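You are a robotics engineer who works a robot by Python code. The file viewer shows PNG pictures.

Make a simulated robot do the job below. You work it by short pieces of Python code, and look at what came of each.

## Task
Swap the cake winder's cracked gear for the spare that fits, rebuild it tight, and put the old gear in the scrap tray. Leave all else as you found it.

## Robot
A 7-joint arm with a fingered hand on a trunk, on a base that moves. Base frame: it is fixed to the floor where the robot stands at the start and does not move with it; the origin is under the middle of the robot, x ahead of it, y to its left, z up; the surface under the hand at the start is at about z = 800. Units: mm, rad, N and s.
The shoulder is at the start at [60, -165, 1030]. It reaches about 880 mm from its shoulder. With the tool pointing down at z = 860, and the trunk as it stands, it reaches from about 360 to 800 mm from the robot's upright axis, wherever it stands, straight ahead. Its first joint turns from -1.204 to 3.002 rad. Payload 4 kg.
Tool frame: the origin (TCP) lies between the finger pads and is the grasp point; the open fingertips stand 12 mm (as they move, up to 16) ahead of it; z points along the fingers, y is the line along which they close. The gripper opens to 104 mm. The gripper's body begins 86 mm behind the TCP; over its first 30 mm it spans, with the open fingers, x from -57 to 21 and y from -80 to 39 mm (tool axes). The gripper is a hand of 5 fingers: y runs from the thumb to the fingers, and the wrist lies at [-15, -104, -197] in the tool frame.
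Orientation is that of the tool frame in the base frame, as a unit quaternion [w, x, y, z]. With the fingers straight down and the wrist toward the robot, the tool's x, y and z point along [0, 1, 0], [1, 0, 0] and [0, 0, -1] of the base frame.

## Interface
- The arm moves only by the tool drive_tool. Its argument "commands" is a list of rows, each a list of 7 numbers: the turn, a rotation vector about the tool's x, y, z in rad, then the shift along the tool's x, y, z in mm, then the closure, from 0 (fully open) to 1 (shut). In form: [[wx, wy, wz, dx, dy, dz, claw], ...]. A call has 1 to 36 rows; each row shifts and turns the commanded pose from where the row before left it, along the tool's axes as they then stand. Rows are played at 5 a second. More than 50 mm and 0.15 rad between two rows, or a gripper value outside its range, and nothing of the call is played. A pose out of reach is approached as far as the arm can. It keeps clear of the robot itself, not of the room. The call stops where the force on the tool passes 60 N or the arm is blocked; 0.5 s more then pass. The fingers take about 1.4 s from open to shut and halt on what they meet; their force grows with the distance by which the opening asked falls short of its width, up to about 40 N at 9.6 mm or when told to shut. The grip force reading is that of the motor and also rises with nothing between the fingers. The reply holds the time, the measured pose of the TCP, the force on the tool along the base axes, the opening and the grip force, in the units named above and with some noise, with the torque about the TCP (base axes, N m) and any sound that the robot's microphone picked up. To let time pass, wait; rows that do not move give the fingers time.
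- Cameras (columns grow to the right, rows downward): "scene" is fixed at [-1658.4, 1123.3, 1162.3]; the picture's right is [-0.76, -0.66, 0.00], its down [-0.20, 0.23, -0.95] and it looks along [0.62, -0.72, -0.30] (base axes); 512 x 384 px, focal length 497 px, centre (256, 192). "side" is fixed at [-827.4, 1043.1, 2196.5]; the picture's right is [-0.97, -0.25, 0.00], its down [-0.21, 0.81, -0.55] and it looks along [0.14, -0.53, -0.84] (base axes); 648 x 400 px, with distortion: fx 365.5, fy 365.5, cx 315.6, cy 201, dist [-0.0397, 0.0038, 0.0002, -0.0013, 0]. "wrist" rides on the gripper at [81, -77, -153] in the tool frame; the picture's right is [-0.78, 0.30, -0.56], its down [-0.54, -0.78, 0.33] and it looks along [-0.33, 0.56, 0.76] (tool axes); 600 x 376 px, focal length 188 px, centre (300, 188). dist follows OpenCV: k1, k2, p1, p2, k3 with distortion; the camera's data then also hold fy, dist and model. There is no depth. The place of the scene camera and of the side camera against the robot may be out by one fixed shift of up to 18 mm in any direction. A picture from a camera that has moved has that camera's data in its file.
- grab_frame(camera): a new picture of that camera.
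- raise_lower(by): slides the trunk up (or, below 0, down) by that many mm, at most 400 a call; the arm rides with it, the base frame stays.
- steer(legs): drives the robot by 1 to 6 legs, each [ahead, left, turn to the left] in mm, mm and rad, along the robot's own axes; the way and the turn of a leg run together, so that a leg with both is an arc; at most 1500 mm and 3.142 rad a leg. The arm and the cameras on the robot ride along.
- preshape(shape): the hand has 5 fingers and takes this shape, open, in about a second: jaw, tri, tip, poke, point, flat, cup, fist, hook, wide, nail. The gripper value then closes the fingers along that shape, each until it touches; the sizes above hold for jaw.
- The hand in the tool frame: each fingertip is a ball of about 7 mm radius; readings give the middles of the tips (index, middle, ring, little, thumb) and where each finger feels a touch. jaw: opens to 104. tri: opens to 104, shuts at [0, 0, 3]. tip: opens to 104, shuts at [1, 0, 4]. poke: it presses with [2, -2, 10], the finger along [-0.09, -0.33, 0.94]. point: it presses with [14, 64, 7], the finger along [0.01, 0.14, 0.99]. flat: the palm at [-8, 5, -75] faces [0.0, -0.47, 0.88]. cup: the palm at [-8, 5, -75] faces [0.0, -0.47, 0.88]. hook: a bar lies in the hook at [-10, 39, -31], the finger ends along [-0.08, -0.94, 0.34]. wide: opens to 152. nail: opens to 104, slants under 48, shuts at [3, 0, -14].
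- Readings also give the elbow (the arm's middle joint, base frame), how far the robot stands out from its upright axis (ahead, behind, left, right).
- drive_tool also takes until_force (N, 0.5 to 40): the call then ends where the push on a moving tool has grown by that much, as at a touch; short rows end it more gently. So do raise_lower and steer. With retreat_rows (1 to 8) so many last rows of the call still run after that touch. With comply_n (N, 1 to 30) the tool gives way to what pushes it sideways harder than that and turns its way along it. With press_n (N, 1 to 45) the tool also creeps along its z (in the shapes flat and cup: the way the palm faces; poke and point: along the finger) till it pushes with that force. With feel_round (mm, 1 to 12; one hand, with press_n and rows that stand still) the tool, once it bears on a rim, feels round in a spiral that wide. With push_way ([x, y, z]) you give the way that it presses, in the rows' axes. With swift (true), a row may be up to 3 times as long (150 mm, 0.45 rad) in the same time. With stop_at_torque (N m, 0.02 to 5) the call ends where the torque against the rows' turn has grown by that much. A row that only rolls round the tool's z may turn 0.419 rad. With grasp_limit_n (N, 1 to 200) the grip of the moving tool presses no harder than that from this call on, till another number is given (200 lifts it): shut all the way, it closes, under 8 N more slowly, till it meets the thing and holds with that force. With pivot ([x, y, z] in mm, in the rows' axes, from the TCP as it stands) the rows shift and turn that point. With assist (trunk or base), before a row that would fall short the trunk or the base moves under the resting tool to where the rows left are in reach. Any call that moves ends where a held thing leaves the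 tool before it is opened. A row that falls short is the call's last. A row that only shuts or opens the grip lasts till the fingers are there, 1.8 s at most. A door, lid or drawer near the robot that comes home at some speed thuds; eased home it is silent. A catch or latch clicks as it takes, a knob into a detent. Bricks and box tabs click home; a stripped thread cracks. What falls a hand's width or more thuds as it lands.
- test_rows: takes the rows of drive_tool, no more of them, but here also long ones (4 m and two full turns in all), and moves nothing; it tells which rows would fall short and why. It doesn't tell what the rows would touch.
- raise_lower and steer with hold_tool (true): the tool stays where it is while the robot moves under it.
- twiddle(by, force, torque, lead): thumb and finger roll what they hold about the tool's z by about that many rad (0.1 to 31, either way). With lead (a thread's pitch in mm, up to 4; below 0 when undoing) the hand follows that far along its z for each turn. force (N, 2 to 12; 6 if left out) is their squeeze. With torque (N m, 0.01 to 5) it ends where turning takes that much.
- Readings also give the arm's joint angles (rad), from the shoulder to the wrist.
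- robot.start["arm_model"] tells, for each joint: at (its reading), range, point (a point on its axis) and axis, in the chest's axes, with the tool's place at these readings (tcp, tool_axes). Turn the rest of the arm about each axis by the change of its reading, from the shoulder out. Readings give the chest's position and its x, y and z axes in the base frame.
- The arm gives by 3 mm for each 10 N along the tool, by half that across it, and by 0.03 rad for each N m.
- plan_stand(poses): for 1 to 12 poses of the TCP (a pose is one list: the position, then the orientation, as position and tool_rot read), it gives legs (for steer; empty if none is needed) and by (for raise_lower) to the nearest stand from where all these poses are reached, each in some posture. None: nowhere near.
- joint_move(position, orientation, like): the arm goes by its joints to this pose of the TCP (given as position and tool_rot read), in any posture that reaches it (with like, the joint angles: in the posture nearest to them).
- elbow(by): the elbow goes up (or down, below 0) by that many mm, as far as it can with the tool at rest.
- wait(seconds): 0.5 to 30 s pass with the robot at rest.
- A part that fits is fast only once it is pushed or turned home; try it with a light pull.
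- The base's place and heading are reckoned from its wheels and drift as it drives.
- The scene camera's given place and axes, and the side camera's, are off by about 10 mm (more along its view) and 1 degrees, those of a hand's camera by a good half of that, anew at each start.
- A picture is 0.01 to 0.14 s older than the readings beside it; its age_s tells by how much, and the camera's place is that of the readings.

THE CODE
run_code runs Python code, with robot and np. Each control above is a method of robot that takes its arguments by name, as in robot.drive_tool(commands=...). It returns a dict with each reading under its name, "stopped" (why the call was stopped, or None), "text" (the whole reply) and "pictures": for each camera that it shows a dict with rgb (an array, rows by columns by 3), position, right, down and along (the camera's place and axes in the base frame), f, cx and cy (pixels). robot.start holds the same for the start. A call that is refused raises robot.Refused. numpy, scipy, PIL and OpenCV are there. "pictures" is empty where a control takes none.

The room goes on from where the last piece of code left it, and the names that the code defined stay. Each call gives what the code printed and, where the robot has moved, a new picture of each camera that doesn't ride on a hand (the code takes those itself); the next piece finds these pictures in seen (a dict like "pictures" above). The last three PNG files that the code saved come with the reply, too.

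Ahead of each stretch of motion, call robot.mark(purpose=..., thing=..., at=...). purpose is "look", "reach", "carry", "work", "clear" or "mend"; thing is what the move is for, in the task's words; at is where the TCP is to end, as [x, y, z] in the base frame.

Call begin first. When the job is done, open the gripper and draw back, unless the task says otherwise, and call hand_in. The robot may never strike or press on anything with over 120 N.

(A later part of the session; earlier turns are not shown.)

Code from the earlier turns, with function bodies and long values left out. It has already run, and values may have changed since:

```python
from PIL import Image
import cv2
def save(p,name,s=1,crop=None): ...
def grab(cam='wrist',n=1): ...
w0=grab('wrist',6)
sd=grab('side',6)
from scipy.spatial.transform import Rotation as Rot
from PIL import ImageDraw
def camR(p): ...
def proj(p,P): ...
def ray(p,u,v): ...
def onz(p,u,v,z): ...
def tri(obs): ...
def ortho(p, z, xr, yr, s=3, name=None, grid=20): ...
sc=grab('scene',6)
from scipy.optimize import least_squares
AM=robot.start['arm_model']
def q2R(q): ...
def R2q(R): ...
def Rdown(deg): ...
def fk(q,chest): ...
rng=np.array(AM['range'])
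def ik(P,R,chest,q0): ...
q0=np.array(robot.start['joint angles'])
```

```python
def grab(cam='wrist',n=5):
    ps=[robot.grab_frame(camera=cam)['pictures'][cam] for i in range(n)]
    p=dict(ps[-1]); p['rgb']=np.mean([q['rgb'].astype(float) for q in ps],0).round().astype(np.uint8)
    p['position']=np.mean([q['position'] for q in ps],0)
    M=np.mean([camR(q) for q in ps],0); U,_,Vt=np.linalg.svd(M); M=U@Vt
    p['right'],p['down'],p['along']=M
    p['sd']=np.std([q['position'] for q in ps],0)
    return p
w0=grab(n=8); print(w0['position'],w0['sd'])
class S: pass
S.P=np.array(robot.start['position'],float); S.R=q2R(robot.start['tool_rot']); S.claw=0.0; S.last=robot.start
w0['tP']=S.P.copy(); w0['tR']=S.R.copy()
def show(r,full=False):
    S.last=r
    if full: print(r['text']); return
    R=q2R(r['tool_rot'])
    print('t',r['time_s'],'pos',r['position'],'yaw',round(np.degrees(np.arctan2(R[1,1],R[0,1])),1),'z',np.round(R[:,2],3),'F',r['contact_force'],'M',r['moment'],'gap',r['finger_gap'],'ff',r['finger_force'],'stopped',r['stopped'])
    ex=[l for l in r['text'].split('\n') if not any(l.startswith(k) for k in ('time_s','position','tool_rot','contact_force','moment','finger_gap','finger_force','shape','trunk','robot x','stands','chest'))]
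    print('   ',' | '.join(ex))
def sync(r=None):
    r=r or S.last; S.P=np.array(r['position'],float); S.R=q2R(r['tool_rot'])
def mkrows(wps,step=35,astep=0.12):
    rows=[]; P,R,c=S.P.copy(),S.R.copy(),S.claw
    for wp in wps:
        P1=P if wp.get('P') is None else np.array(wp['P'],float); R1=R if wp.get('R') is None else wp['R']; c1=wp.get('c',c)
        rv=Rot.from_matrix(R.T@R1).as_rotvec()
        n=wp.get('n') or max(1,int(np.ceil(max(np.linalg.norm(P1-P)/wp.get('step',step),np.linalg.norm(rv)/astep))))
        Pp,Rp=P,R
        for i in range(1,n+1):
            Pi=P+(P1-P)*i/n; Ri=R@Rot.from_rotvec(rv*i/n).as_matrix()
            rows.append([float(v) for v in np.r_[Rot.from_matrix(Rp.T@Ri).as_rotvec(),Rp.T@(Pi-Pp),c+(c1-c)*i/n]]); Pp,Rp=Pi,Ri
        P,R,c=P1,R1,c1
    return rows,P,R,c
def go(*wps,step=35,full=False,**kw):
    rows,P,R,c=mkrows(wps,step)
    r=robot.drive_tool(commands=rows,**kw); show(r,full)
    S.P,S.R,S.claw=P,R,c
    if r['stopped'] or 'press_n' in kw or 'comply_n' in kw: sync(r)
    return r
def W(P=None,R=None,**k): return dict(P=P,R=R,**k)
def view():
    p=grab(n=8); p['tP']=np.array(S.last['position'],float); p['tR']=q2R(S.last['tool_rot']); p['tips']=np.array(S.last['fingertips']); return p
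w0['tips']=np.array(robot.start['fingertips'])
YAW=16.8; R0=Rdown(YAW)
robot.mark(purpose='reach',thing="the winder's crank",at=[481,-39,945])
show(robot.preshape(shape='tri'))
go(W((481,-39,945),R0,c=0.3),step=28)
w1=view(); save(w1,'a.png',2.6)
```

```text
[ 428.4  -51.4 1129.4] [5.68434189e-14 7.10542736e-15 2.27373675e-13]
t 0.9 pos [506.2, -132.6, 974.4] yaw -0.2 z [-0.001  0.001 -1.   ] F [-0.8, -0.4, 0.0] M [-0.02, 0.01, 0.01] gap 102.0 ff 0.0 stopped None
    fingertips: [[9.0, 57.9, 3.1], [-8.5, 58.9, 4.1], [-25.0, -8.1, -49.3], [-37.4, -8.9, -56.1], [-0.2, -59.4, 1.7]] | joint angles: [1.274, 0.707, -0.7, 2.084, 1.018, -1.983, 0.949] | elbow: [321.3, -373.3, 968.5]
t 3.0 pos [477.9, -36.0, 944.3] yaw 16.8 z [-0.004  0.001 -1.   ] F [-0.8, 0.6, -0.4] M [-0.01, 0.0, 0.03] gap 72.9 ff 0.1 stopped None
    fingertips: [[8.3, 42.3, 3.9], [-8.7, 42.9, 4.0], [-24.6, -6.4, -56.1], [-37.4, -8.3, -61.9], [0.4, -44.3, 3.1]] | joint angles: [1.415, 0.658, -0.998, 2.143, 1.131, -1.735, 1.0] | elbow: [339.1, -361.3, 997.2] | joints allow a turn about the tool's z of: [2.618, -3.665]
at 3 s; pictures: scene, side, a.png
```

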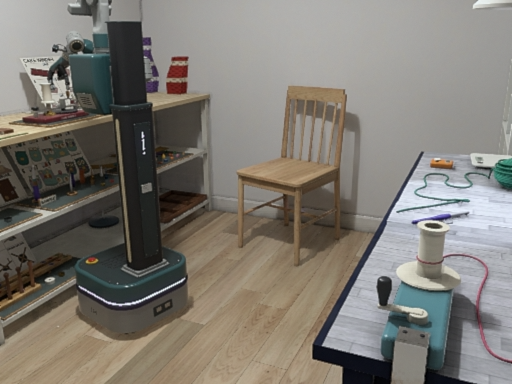

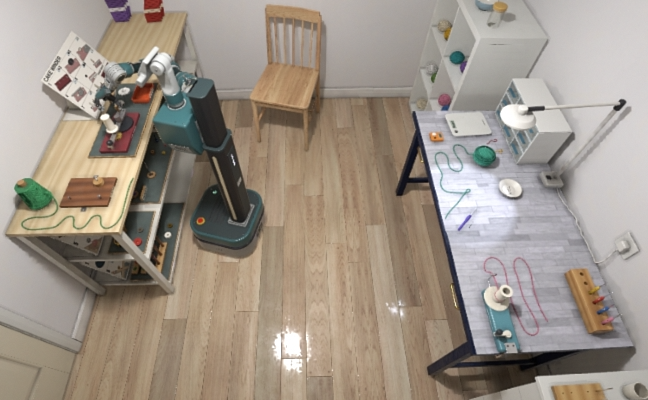

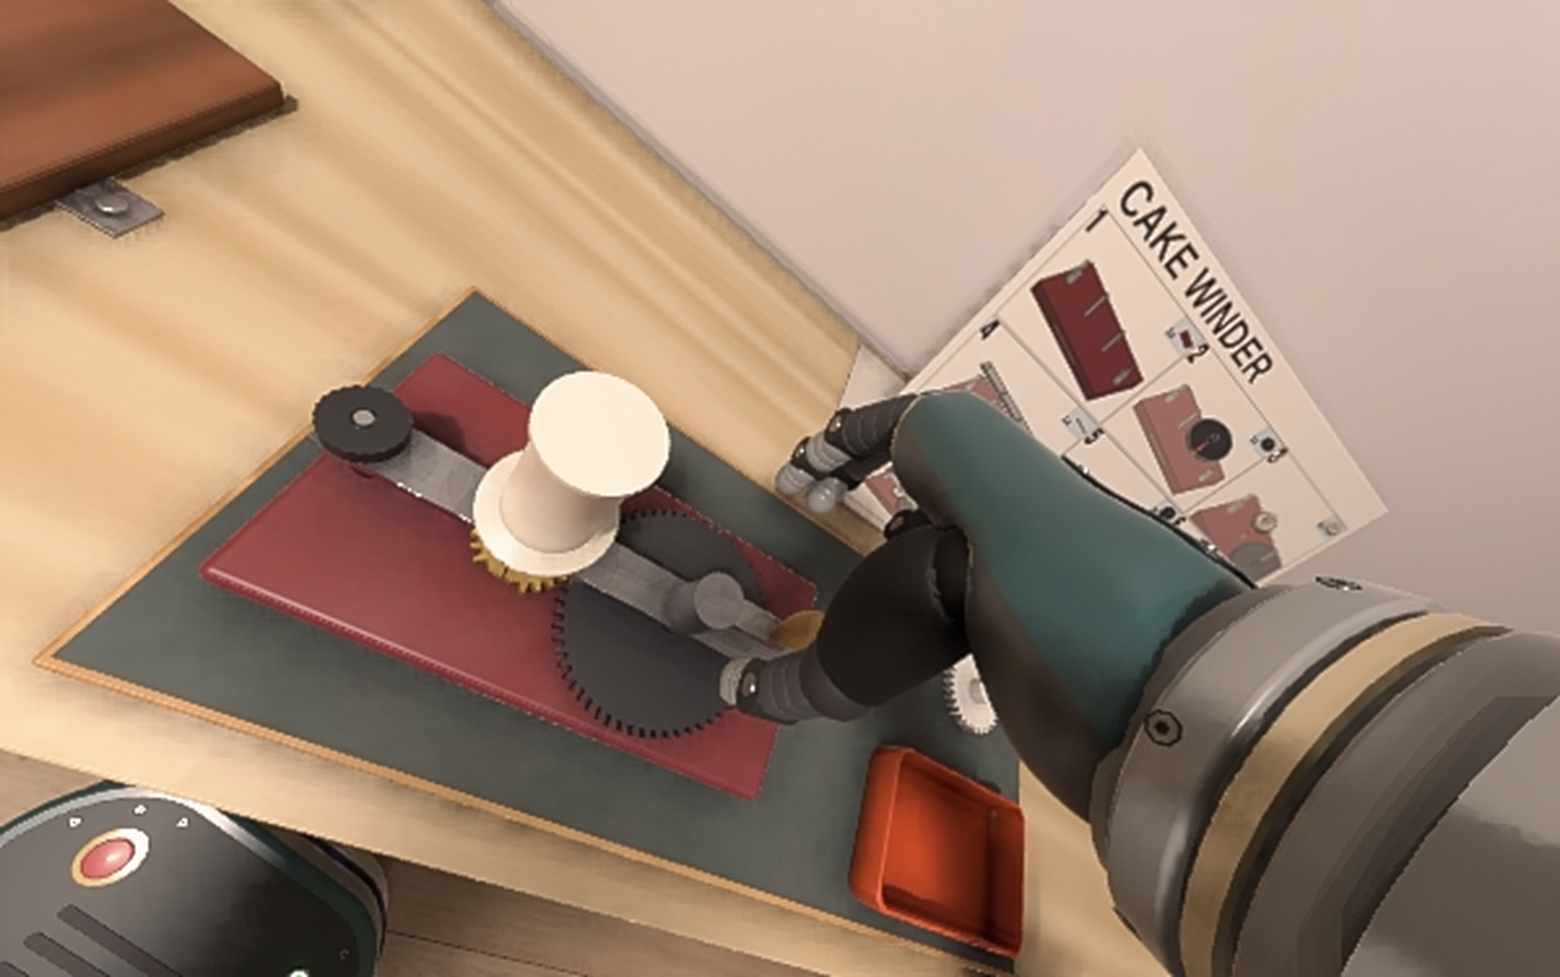

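```python
print(S.last['text'])
print(w1['position'],w1['tR'].T@(w1['position']-w1['tP']),w0['tR'].T@(w0['position']-w0['tP']))
print(camR(w1)@w1['tR']); print(camR(w0)@w0['tR'])
print(robot.test_rows(commands=[[0,0,0,0,0,0,0.3]])['text'])
print([ (w1['tP']+w1['tR']@t).round(1) for t in w1['tips']])
def zoom(p,box,s,name,marks=(),step=10):
    im=Image.fromarray(p['rgb']).resize((int((box[2]-box[0])*s),int((box[3]-box[1])*s)),Image.BICUBIC,box=box)
    d=ImageDraw.Draw(im)
    if step:
        for u in range(int(np.ceil(box[0]/step))*step,int(box[2]),step): d.line([(u-box[0])*s,0,(u-box[0])*s,6],fill=(0,255,255)); d.text(((u-box[0])*s+2,6),str(u),fill=(0,255,255))
        for v in range(int(np.ceil(box[1]/step))*step,int(box[3]),step): d.line([0,(v-box[1])*s,6,(v-box[1])*s],fill=(0,255,255)); d.text((8,(v-box[1])*s-5),str(v),fill=(0,255,255))
    for m in marks:
        for u,v in np.atleast_2d(m):
            a,b=(u-box[0])*s,(v-box[1])*s; d.ellipse([a-1.5,b-1.5,a+1.5,b+1.5],fill=(0,255,0))
    im.save(name)
zoom(w1,(100,120,340,300),6.5,'a.png',[proj(w1,w1['tP']+w1['tips']@w1['tR'].T)])
ortho(w1,803,(320,700),(-380,220),2.6,'b.png');
```

```text
time_s: 3.0
position: [477.9, -36.0, 944.3]
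tool_rot: [-0.002, 0.596, 0.803, -0.001]
contact_force: [-0.8, 0.6, -0.4]
moment: [-0.01, 0.0, 0.03]
finger_gap: 72.9
finger_force: 0.1
shape: tri
fingertips: [[8.3, 42.3, 3.9], [-8.7, 42.9, 4.0], [-24.6, -6.4, -56.1], [-37.4, -8.3, -61.9], [0.4, -44.3, 3.1]]
joint angles: [1.415, 0.658, -0.998, 2.143, 1.131, -1.735, 1.0]
elbow: [339.1, -361.3, 997.2]
joints allow a turn about the tool's z of: [2.618, -3.665]
trunk travel left (down, up): [-525.0, 385.0]
robot x, y, heading: [0.6, 1.6, -0.002]
stands out: [553.0, 240.0, 240.0, 438.0]
chest position: [2.6, -2.1, 1028.1]
chest axes: [[1.0, 0.0, -0.0026], [0.0, 1.0, 0.0021], [0.0026, -0.0021, 1.0]]
[ 382.3   19.3 1098.1] [  80.92510625  -76.10236333 -153.33443017] [  81.17958988  -78.02995699 -154.7       ]
[[-0.77677204  0.29508878 -0.55637021]
 [-0.53427783 -0.77648442  0.33409453]
 [-0.33342525  0.55677156  0.76081078]]
[[-0.77625559  0.29782397 -0.5556331 ]
 [-0.53554886 -0.77651703  0.331977  ]
 [-0.33258785  0.55526767  0.76227497]]
every row is in reach
fingertips at the last pose, as now bent (base frame): [[518.0, -17.0, 942.0], [523.0, -33.0, 942.0], [479.0, -63.0, 1002.0], [482.0, -75.0, 1008.0], [437.0, -50.0, 943.0]]
[array([516. , -15.8, 940.2]), array([521.5, -31.9, 940.1]), array([ 479.1,  -61.4, 1000.4]), array([ 481.1,  -74.2, 1006.2]), array([435.4, -48.4, 941.4])]
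at 3 s; pictures: scene, side, a.png, b.png
```

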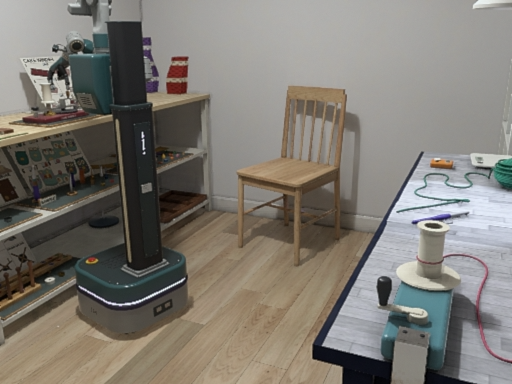

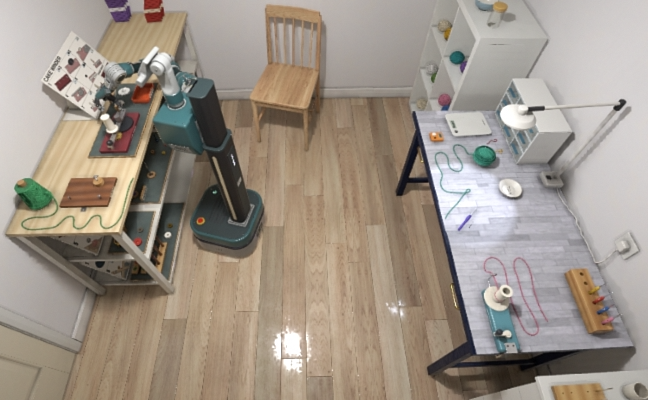

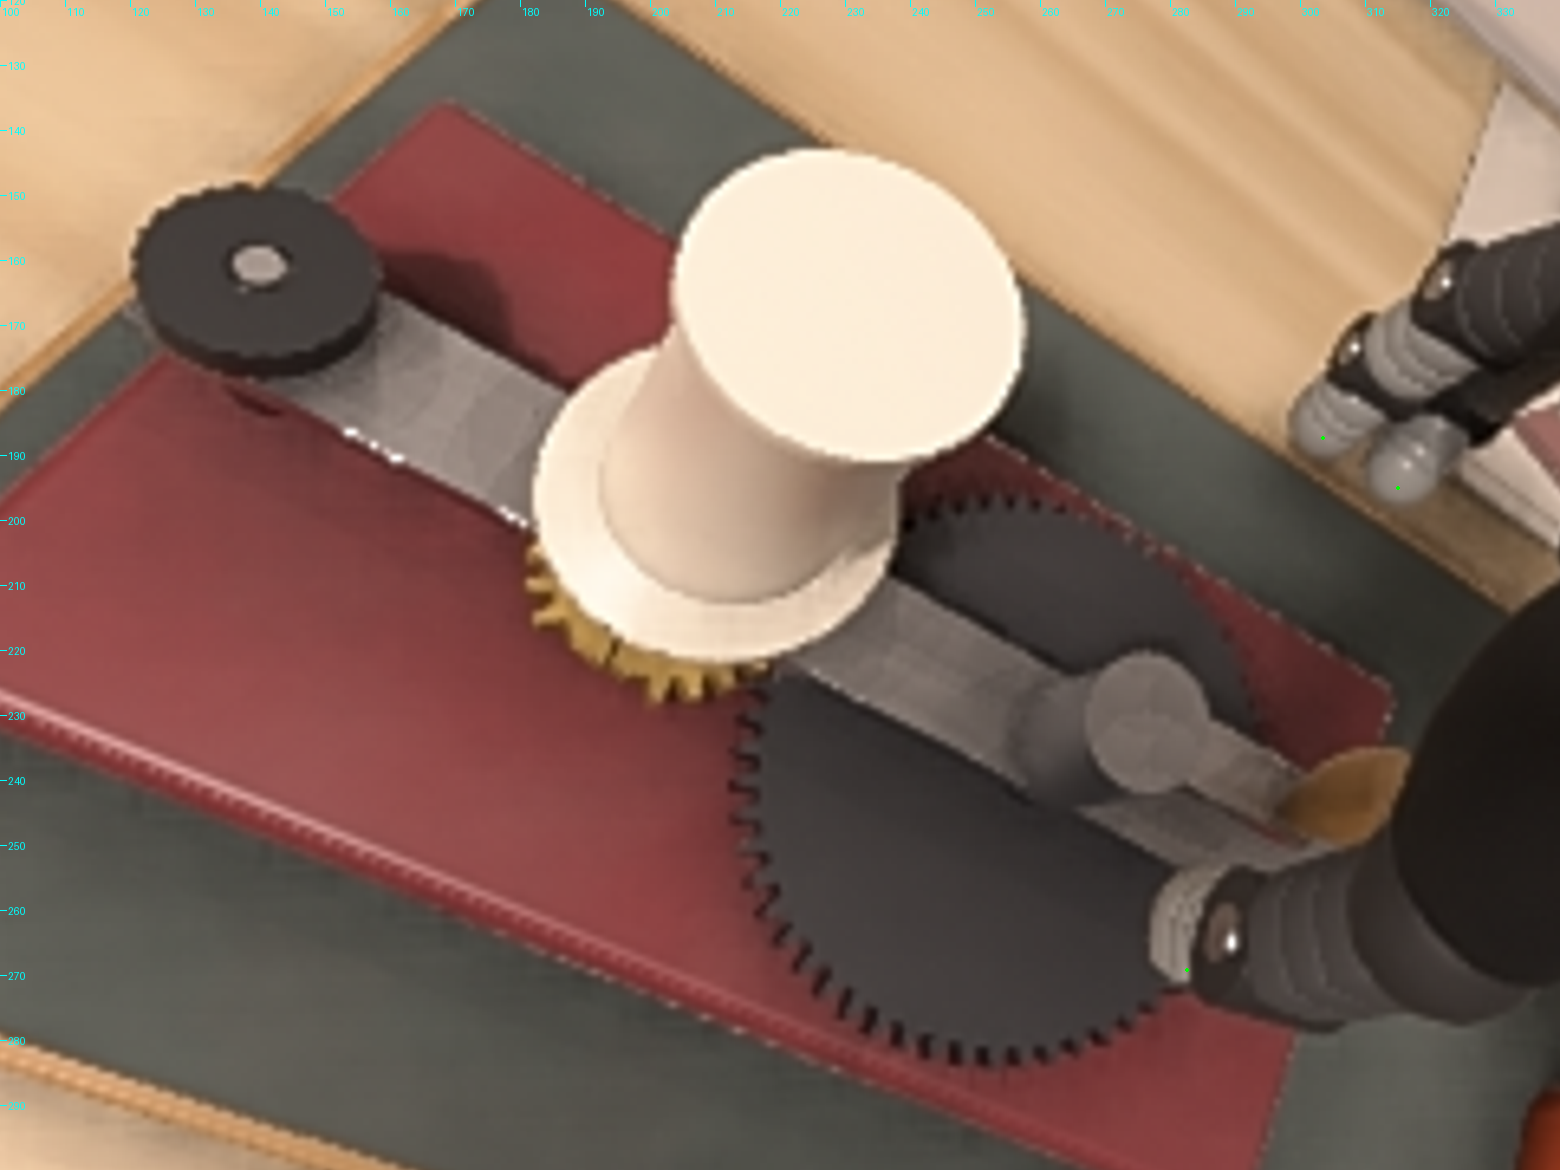

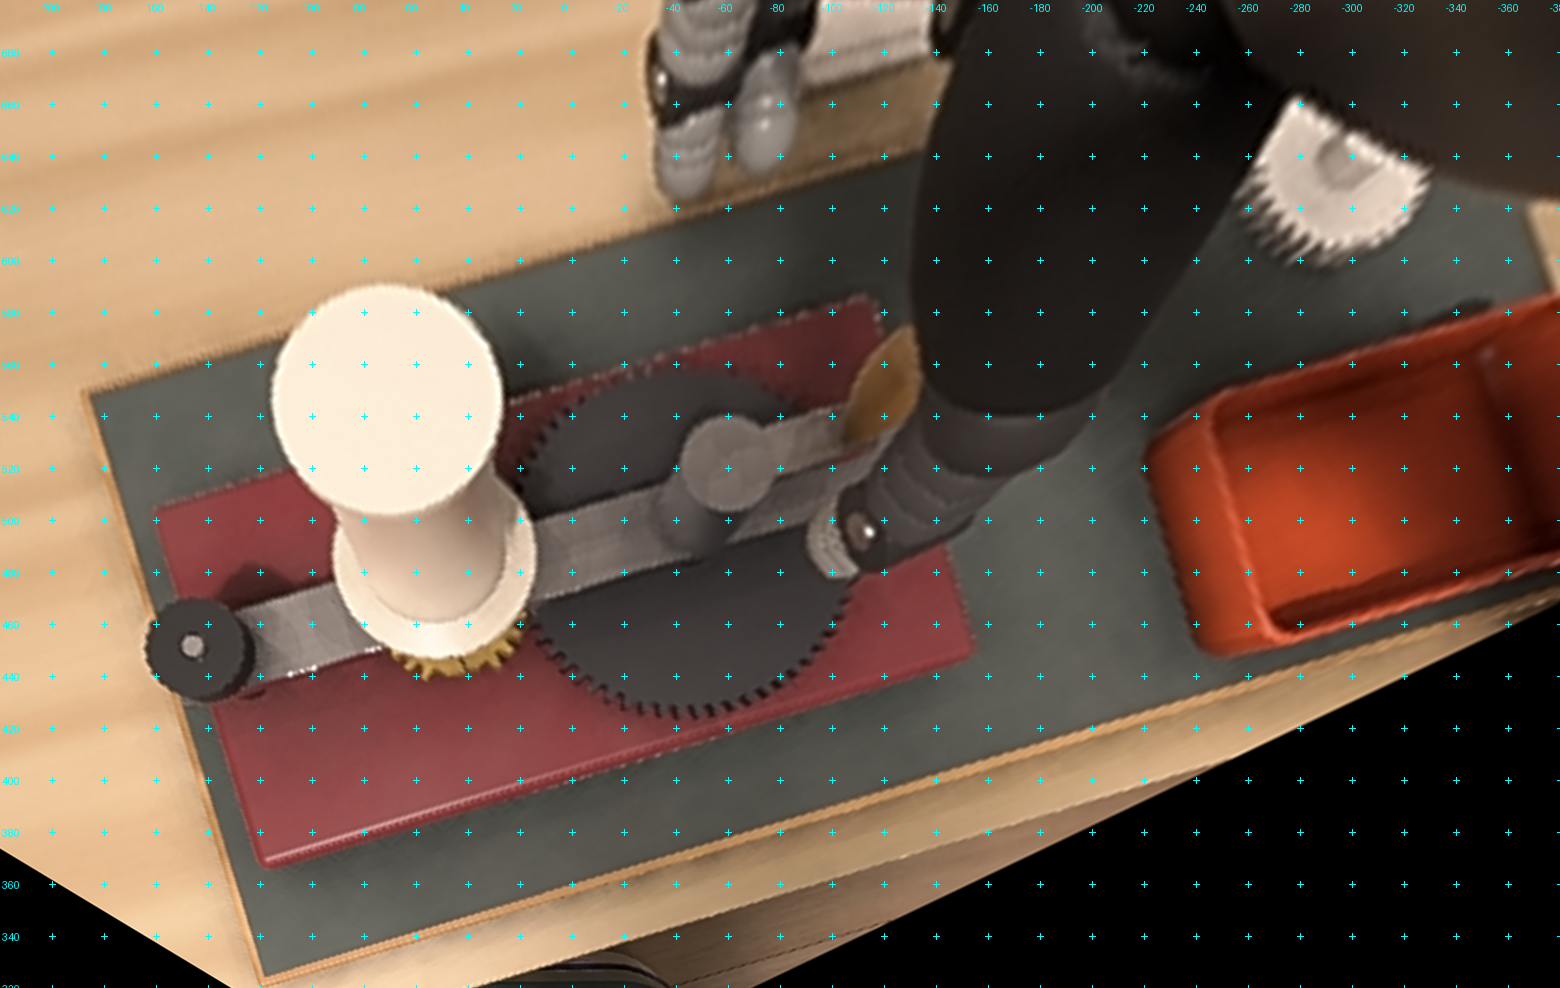

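```python
def trio(*a):
    obs=[]
    for p,xy in a:
        uv=proj(p,[xy[0],xy[1],803.]); obs.append((p,uv[0],uv[1]))
    return tri(obs)
for n,a,b in (('hub',(499,-35.5),(522,-60)),('sptop',(482,131),(546.5,71)),('spbot',(466,73),(486,53)),('big',(486,-38),(491,-43)),('mat',(549,187),(550,188.5)),('b1',(583,-112),(588,-115)),('b2',(445,-152),(449,-155)),('tray',(446,-262),(454,-269))):
    X,e=trio((w0,a),(w1,b)); print(n,X.round(1),e)
from scipy.ndimage import map_coordinates, gaussian_filter
def circ(C,r,a): a=np.radians(a); return np.stack([C[0]+r*np.cos(a),C[1]+r*np.sin(a),np.full_like(a,C[2],dtype=float)],-1)
def snap(p,uv,nrm,w=2.5,minc=4):
    img=p['rgb'].astype(float); out=[]
    ts=np.arange(-w-1,w+1.01,0.1)
    for q,n in zip(uv,nrm):
        if not(3<q[0]<597 and 3<q[1]<373): continue
        t=np.array([-n[1],n[0]]); pr=0
        for k in (-.7,0,.7):
            pts=q+k*t+ts[:,None]*n-0.5
            pr=pr+np.stack([map_coordinates(img[...,c],[pts[:,1],pts[:,0]],order=1) for c in range(3)],-1)/3
        g=np.linalg.norm(pr[12:]-pr[:-12],axis=1); tt=ts[6:-6]; m=np.abs(tt)<=w
        i=np.argmax(np.where(m,g,0))
        if g[i]<minc: continue
        lo=i
        while lo>0 and g[lo-1]>0.6*g[i]: lo-=1
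        hi=i
        while hi<len(g)-1 and g[hi+1]>0.6*g[i]: hi+=1
        ww=g[lo:hi+1]-0.6*g[i]; out.append(q+n*(tt[lo:hi+1]@ww/ww.sum()))
    return np.array(out)
def cedge(p,C,r,rngs=((0,360),),w=2.5,da=6,minc=4):
    a=np.concatenate([np.arange(x,y,da,dtype=float) for x,y in rngs]); uv=proj(p,circ(C,r,a)); t=proj(p,circ(C,r,a+.5))-uv
    t/=np.linalg.norm(t,axis=1)[:,None]; return snap(p,uv,np.stack([t[:,1],-t[:,0]],1),w,minc)
def ledge(p,A,B,n=20,w=2.5,minc=4):
    A=np.array(A,float);B=np.array(B,float); uv=proj(p,A+np.linspace(0,1,n)[:,None]*(B-A)); t=uv[-1]-uv[0]; t/=np.linalg.norm(t)
    return snap(p,uv,np.tile([t[1],-t[0]],(n,1)),w,minc)
def onzs(p,uv,z):
    uv=np.atleast_2d(uv); d=np.c_[(uv[:,0]-p['cx'])/p['f'],(uv[:,1]-p['cy'])/p['f'],np.ones(len(uv))]@camR(p); o=np.array(p['position']); return o+d*((z-o[2])/d[:,2])[:,None]
def fitc(p,uv,z):
    X=onzs(p,uv,z)[:,:2]; c=X.mean(0)
    s=least_squares(lambda v:np.linalg.norm(X-v[:2],axis=1)-v[2],[*c,np.linalg.norm(X-c,axis=1).mean()],loss='soft_l1',f_scale=0.4); return s.x,np.std(s.fun)
E={}
def addc(name,p,xy,r,rngs=((0,360),),z=803,da=6,w=2.5):
    v=[*xy,r]
    for k in range(2):
        uv=cedge(p,[v[0],v[1],z],v[2],rngs,w if k==0 else 1.3,da); v,e=fitc(p,uv,z)
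    E.setdefault(name,{})[id(p)]=(p,uv); print(name,np.round(v,1),round(e,2),len(uv)); return uv
m0=[addc('hub',w0,(499,-35.5),17.5,((-40,230),)),addc('sptop',w0,(482,131),39.5,((-185,80),)),addc('spbot',w0,(466,73),37.5,((-10,20),(135,290)))]
m1=[addc('hub',w1,(522,-60),18,((-45,245),)),addc('sptop',w1,(546.5,71),44.5),addc('spbot',w1,(486,53),39,((85,305),)),addc('nut',w1,(451,145),19,((-70,130),)),addc('stud',w1,(451.5,146),4,da=20,w=1.5)]
zoom(w0,(0,110,260,290),6,'a.png',m0); zoom(w1,(100,120,340,300),6.5,'b.png',m1)
```

```text
hub [482.3 -38.7 884.7] [array([-0.1, -1.1]), array([-0.1,  1. ])]
sptop [456.3  42.2 963.5] [array([-0.6, -1.7]), array([-0.2,  1.3])]
spbot [457.5  43.4 882.3] [array([-0.2, -0.9]), array([-0.1,  0.7])]
big [482.5 -38.6 825. ] [array([-0. , -0.3]), array([-0. ,  0.3])]
mat [549.7 188.1 802.6] [array([-0.3, -0.6]), array([-0. ,  0.5])]
b1 [ 576.7 -108.7  817.9] [array([-0.1, -0.5]), array([-0. ,  0.5])]
b2 [ 445.  -147.1  817.3] [array([-0.1, -0.7]), array([-0. ,  0.7])]
tray [ 445.9 -242.8  831.1] [array([-0.3, -1.2]), array([0.2, 1.5])]
hub [498.7 -35.4  17.8] 0.19 45
sptop [482.  131.5  40.1] 0.25 40
spbot [465.2  73.   37.8] 0.17 31
hub [521.7 -60.2  18.4] 0.2 49
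sptop [546.1  71.1  44.3] 0.29 60
spbot [486.   52.8  39.1] 0.22 37
nut [450.6 144.   20. ] 0.51 34
stud [451.6 145.9   4. ] 0.07 18
at 3 s; pictures: a.png, b.png
```

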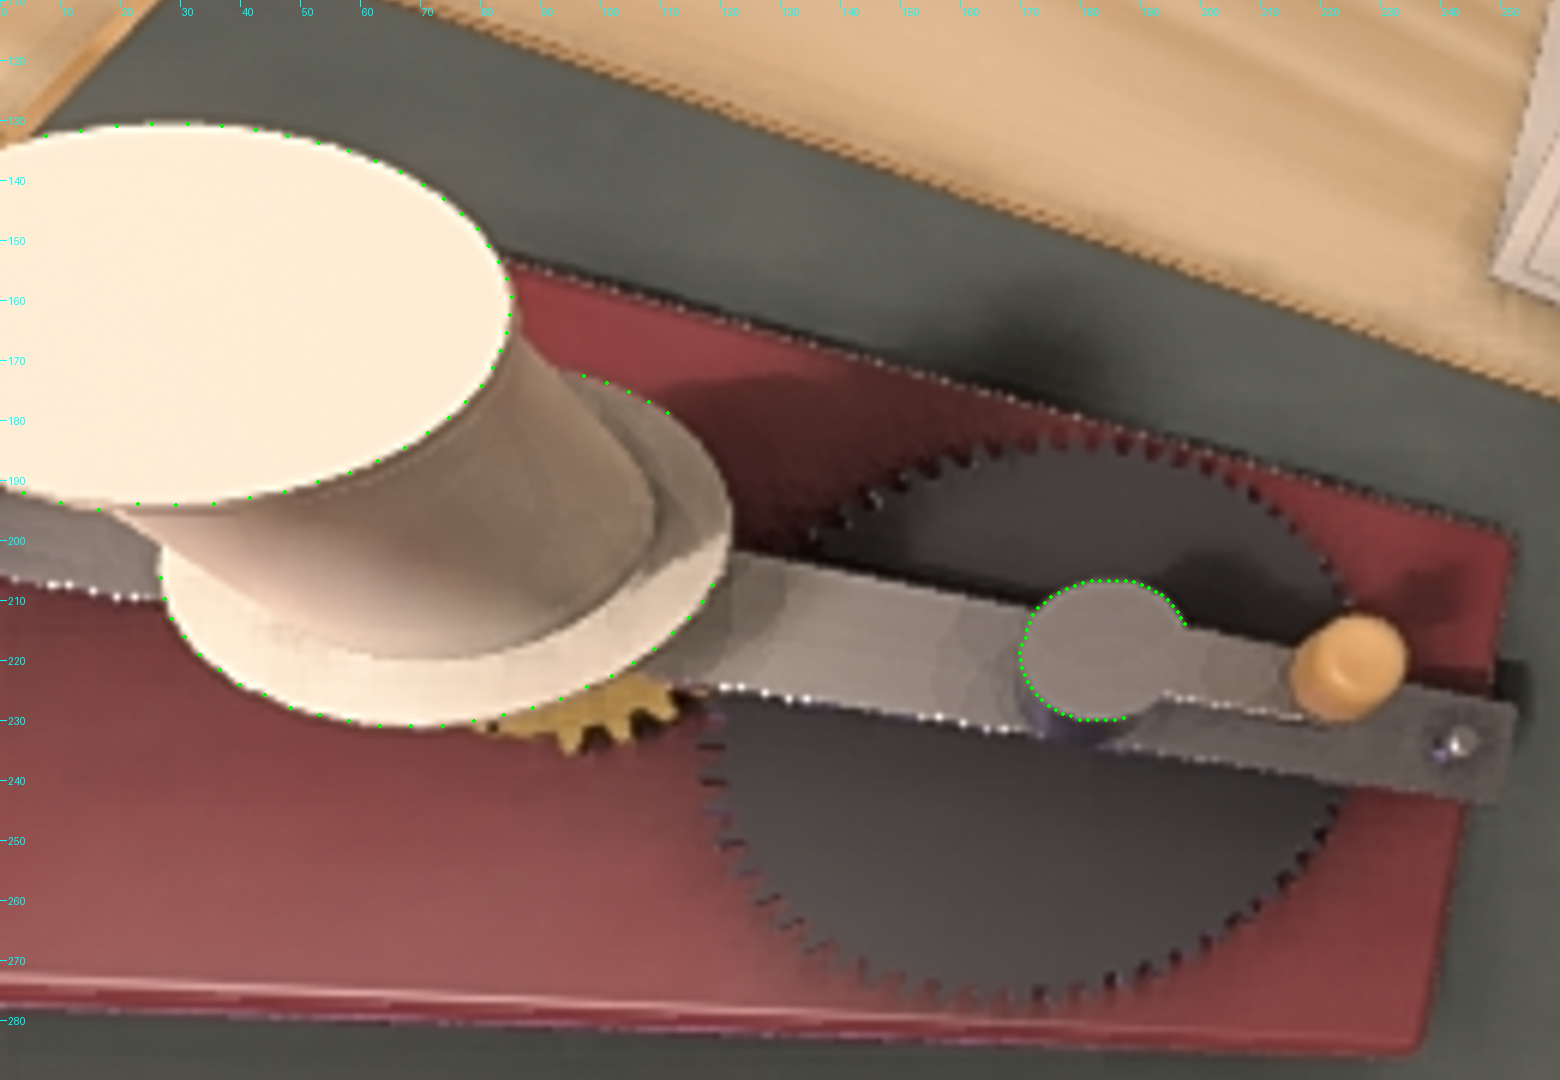

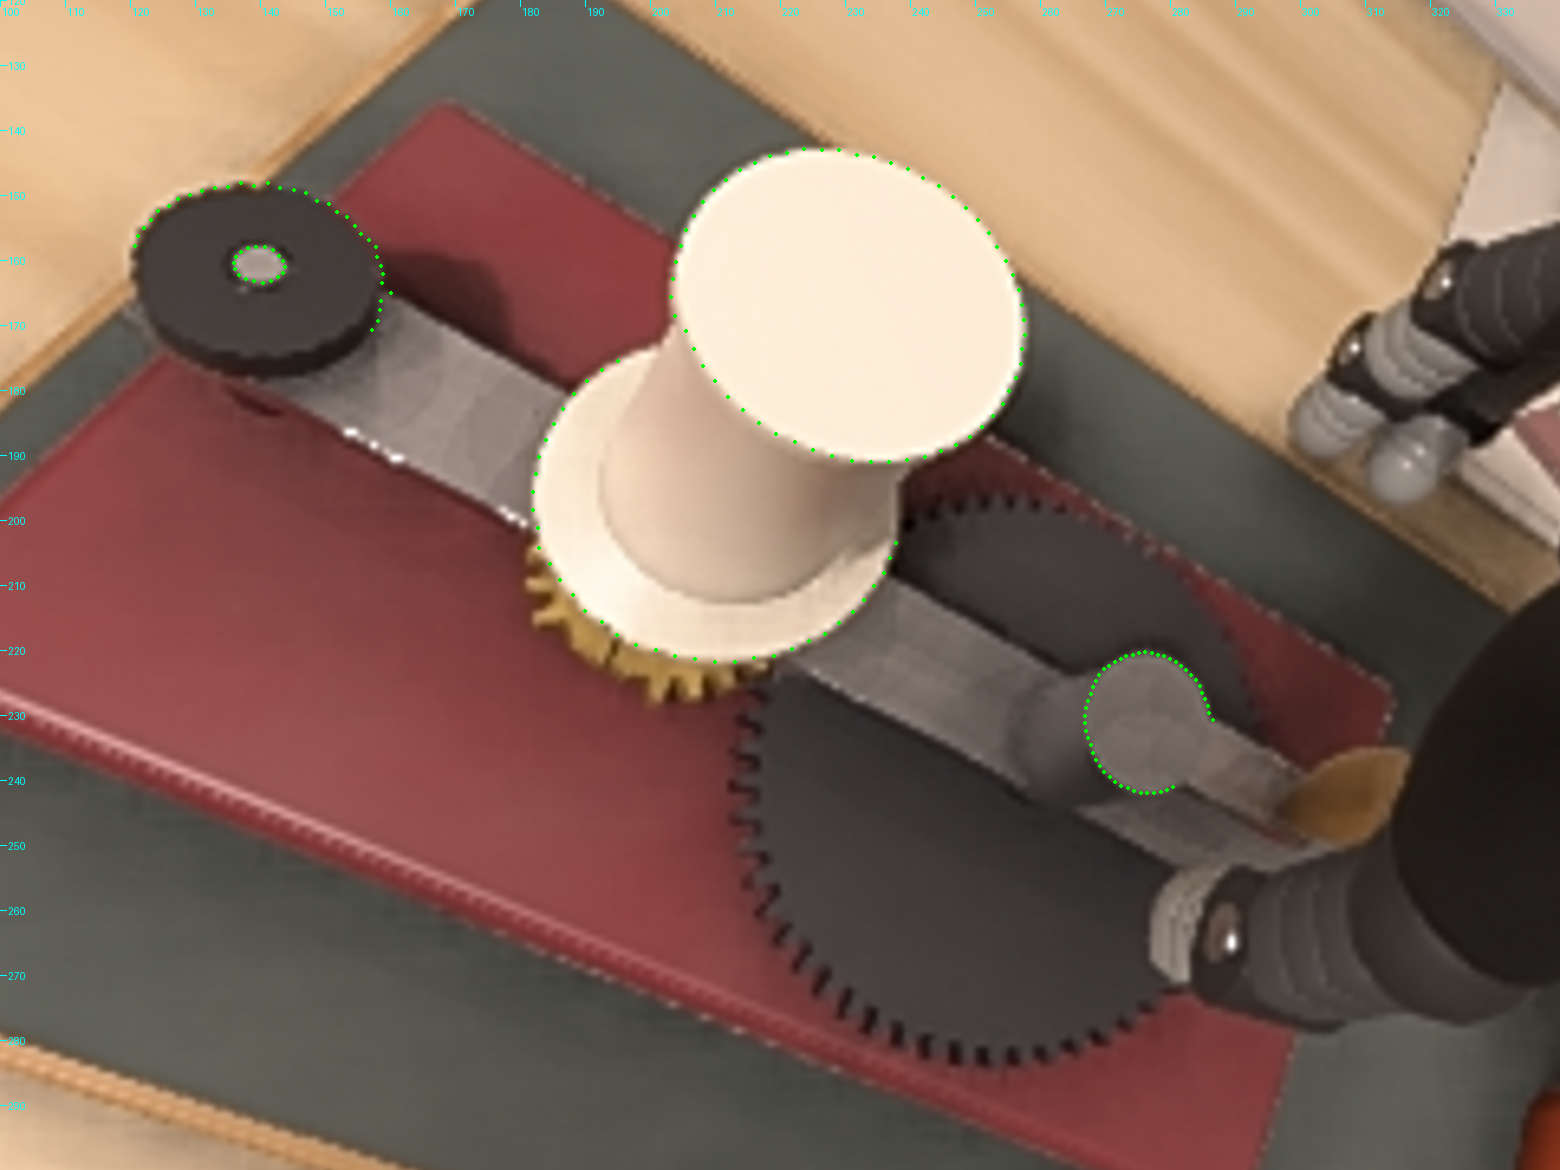

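```python
CAMP=np.array([81.05,-77.0,-153.4]); M=(camR(w1)@w1['tR']+camR(w0)@w0['tR'])/2; U,_,Vt=np.linalg.svd(M); CAMR=U@Vt
def tipcam(p): return dict(rgb=p['rgb'],position=CAMP,right=CAMR[0],down=CAMR[1],along=CAMR[2],f=p['f'],cx=p['cx'],cy=p['cy'])
def arc(p,c,r,a0,a1,w=1.8):
    a=np.radians(np.arange(a0,a1,12.)); n=np.c_[np.cos(a),np.sin(a)]; return snap(p,np.array(c)+r*n,n,w)
TIPS=[]
for p,i,c,r,a0,a1 in ((w1,0,(304,184.5),5.8,60,225),(w1,1,(316,192),5.6,30,200),(w1,4,(284.5,263.5),7.5,100,200)):
    TIPS.append((p['tips'][i],arc(p,c,r,a0,a1)))
zoom(w1,(265,165,345,285),9,'a.png',[t[1] for t in TIPS]+[proj(tipcam(w1),w1['tips'])])
zoom(w0,(260,155,350,300),8,'b.png',[proj(tipcam(w0),w0['tips'])])
L={}
def addl(name,p,A,B,z=803,n=16,w=2.0):
    uv=ledge(p,[*A,z],[*B,z],n,w); L.setdefault(name,{})[id(p)]=(p,uv); return uv
m0=[addl('bfar',w0,(524,85),(580,-100)),addl('bright',w0,(572,-115),(452,-150)),addl('mfar',w0,(549,180),(654,-180)),addl('mnear',w0,(347,30),(460,-350))]
m1=[addl('bfar',w1,(506,155),(586,-108),n=30),addl('bleft',w1,(500,159),(376,122),n=20),addl('bright',w1,(490,-143),(455,-153),n=6),addl('mfar',w1,(550,183),(637,-120)),addl('mleft',w1,(545,187),(328,122)),addl('mnear',w1,(324,112),(455,-320))]
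zoom(w0,(0,80,380,340),4,'c.png',m0); zoom(w1,(0,100,400,376),4,'d.png',m1)
Image.fromarray(np.hstack([np.array(Image.open('a.png'))[:1080],np.array(Image.open('b.png'))[:1080]])).save('e.png')
```

```text
at 3 s; pictures: c.png, d.png, e.png
```

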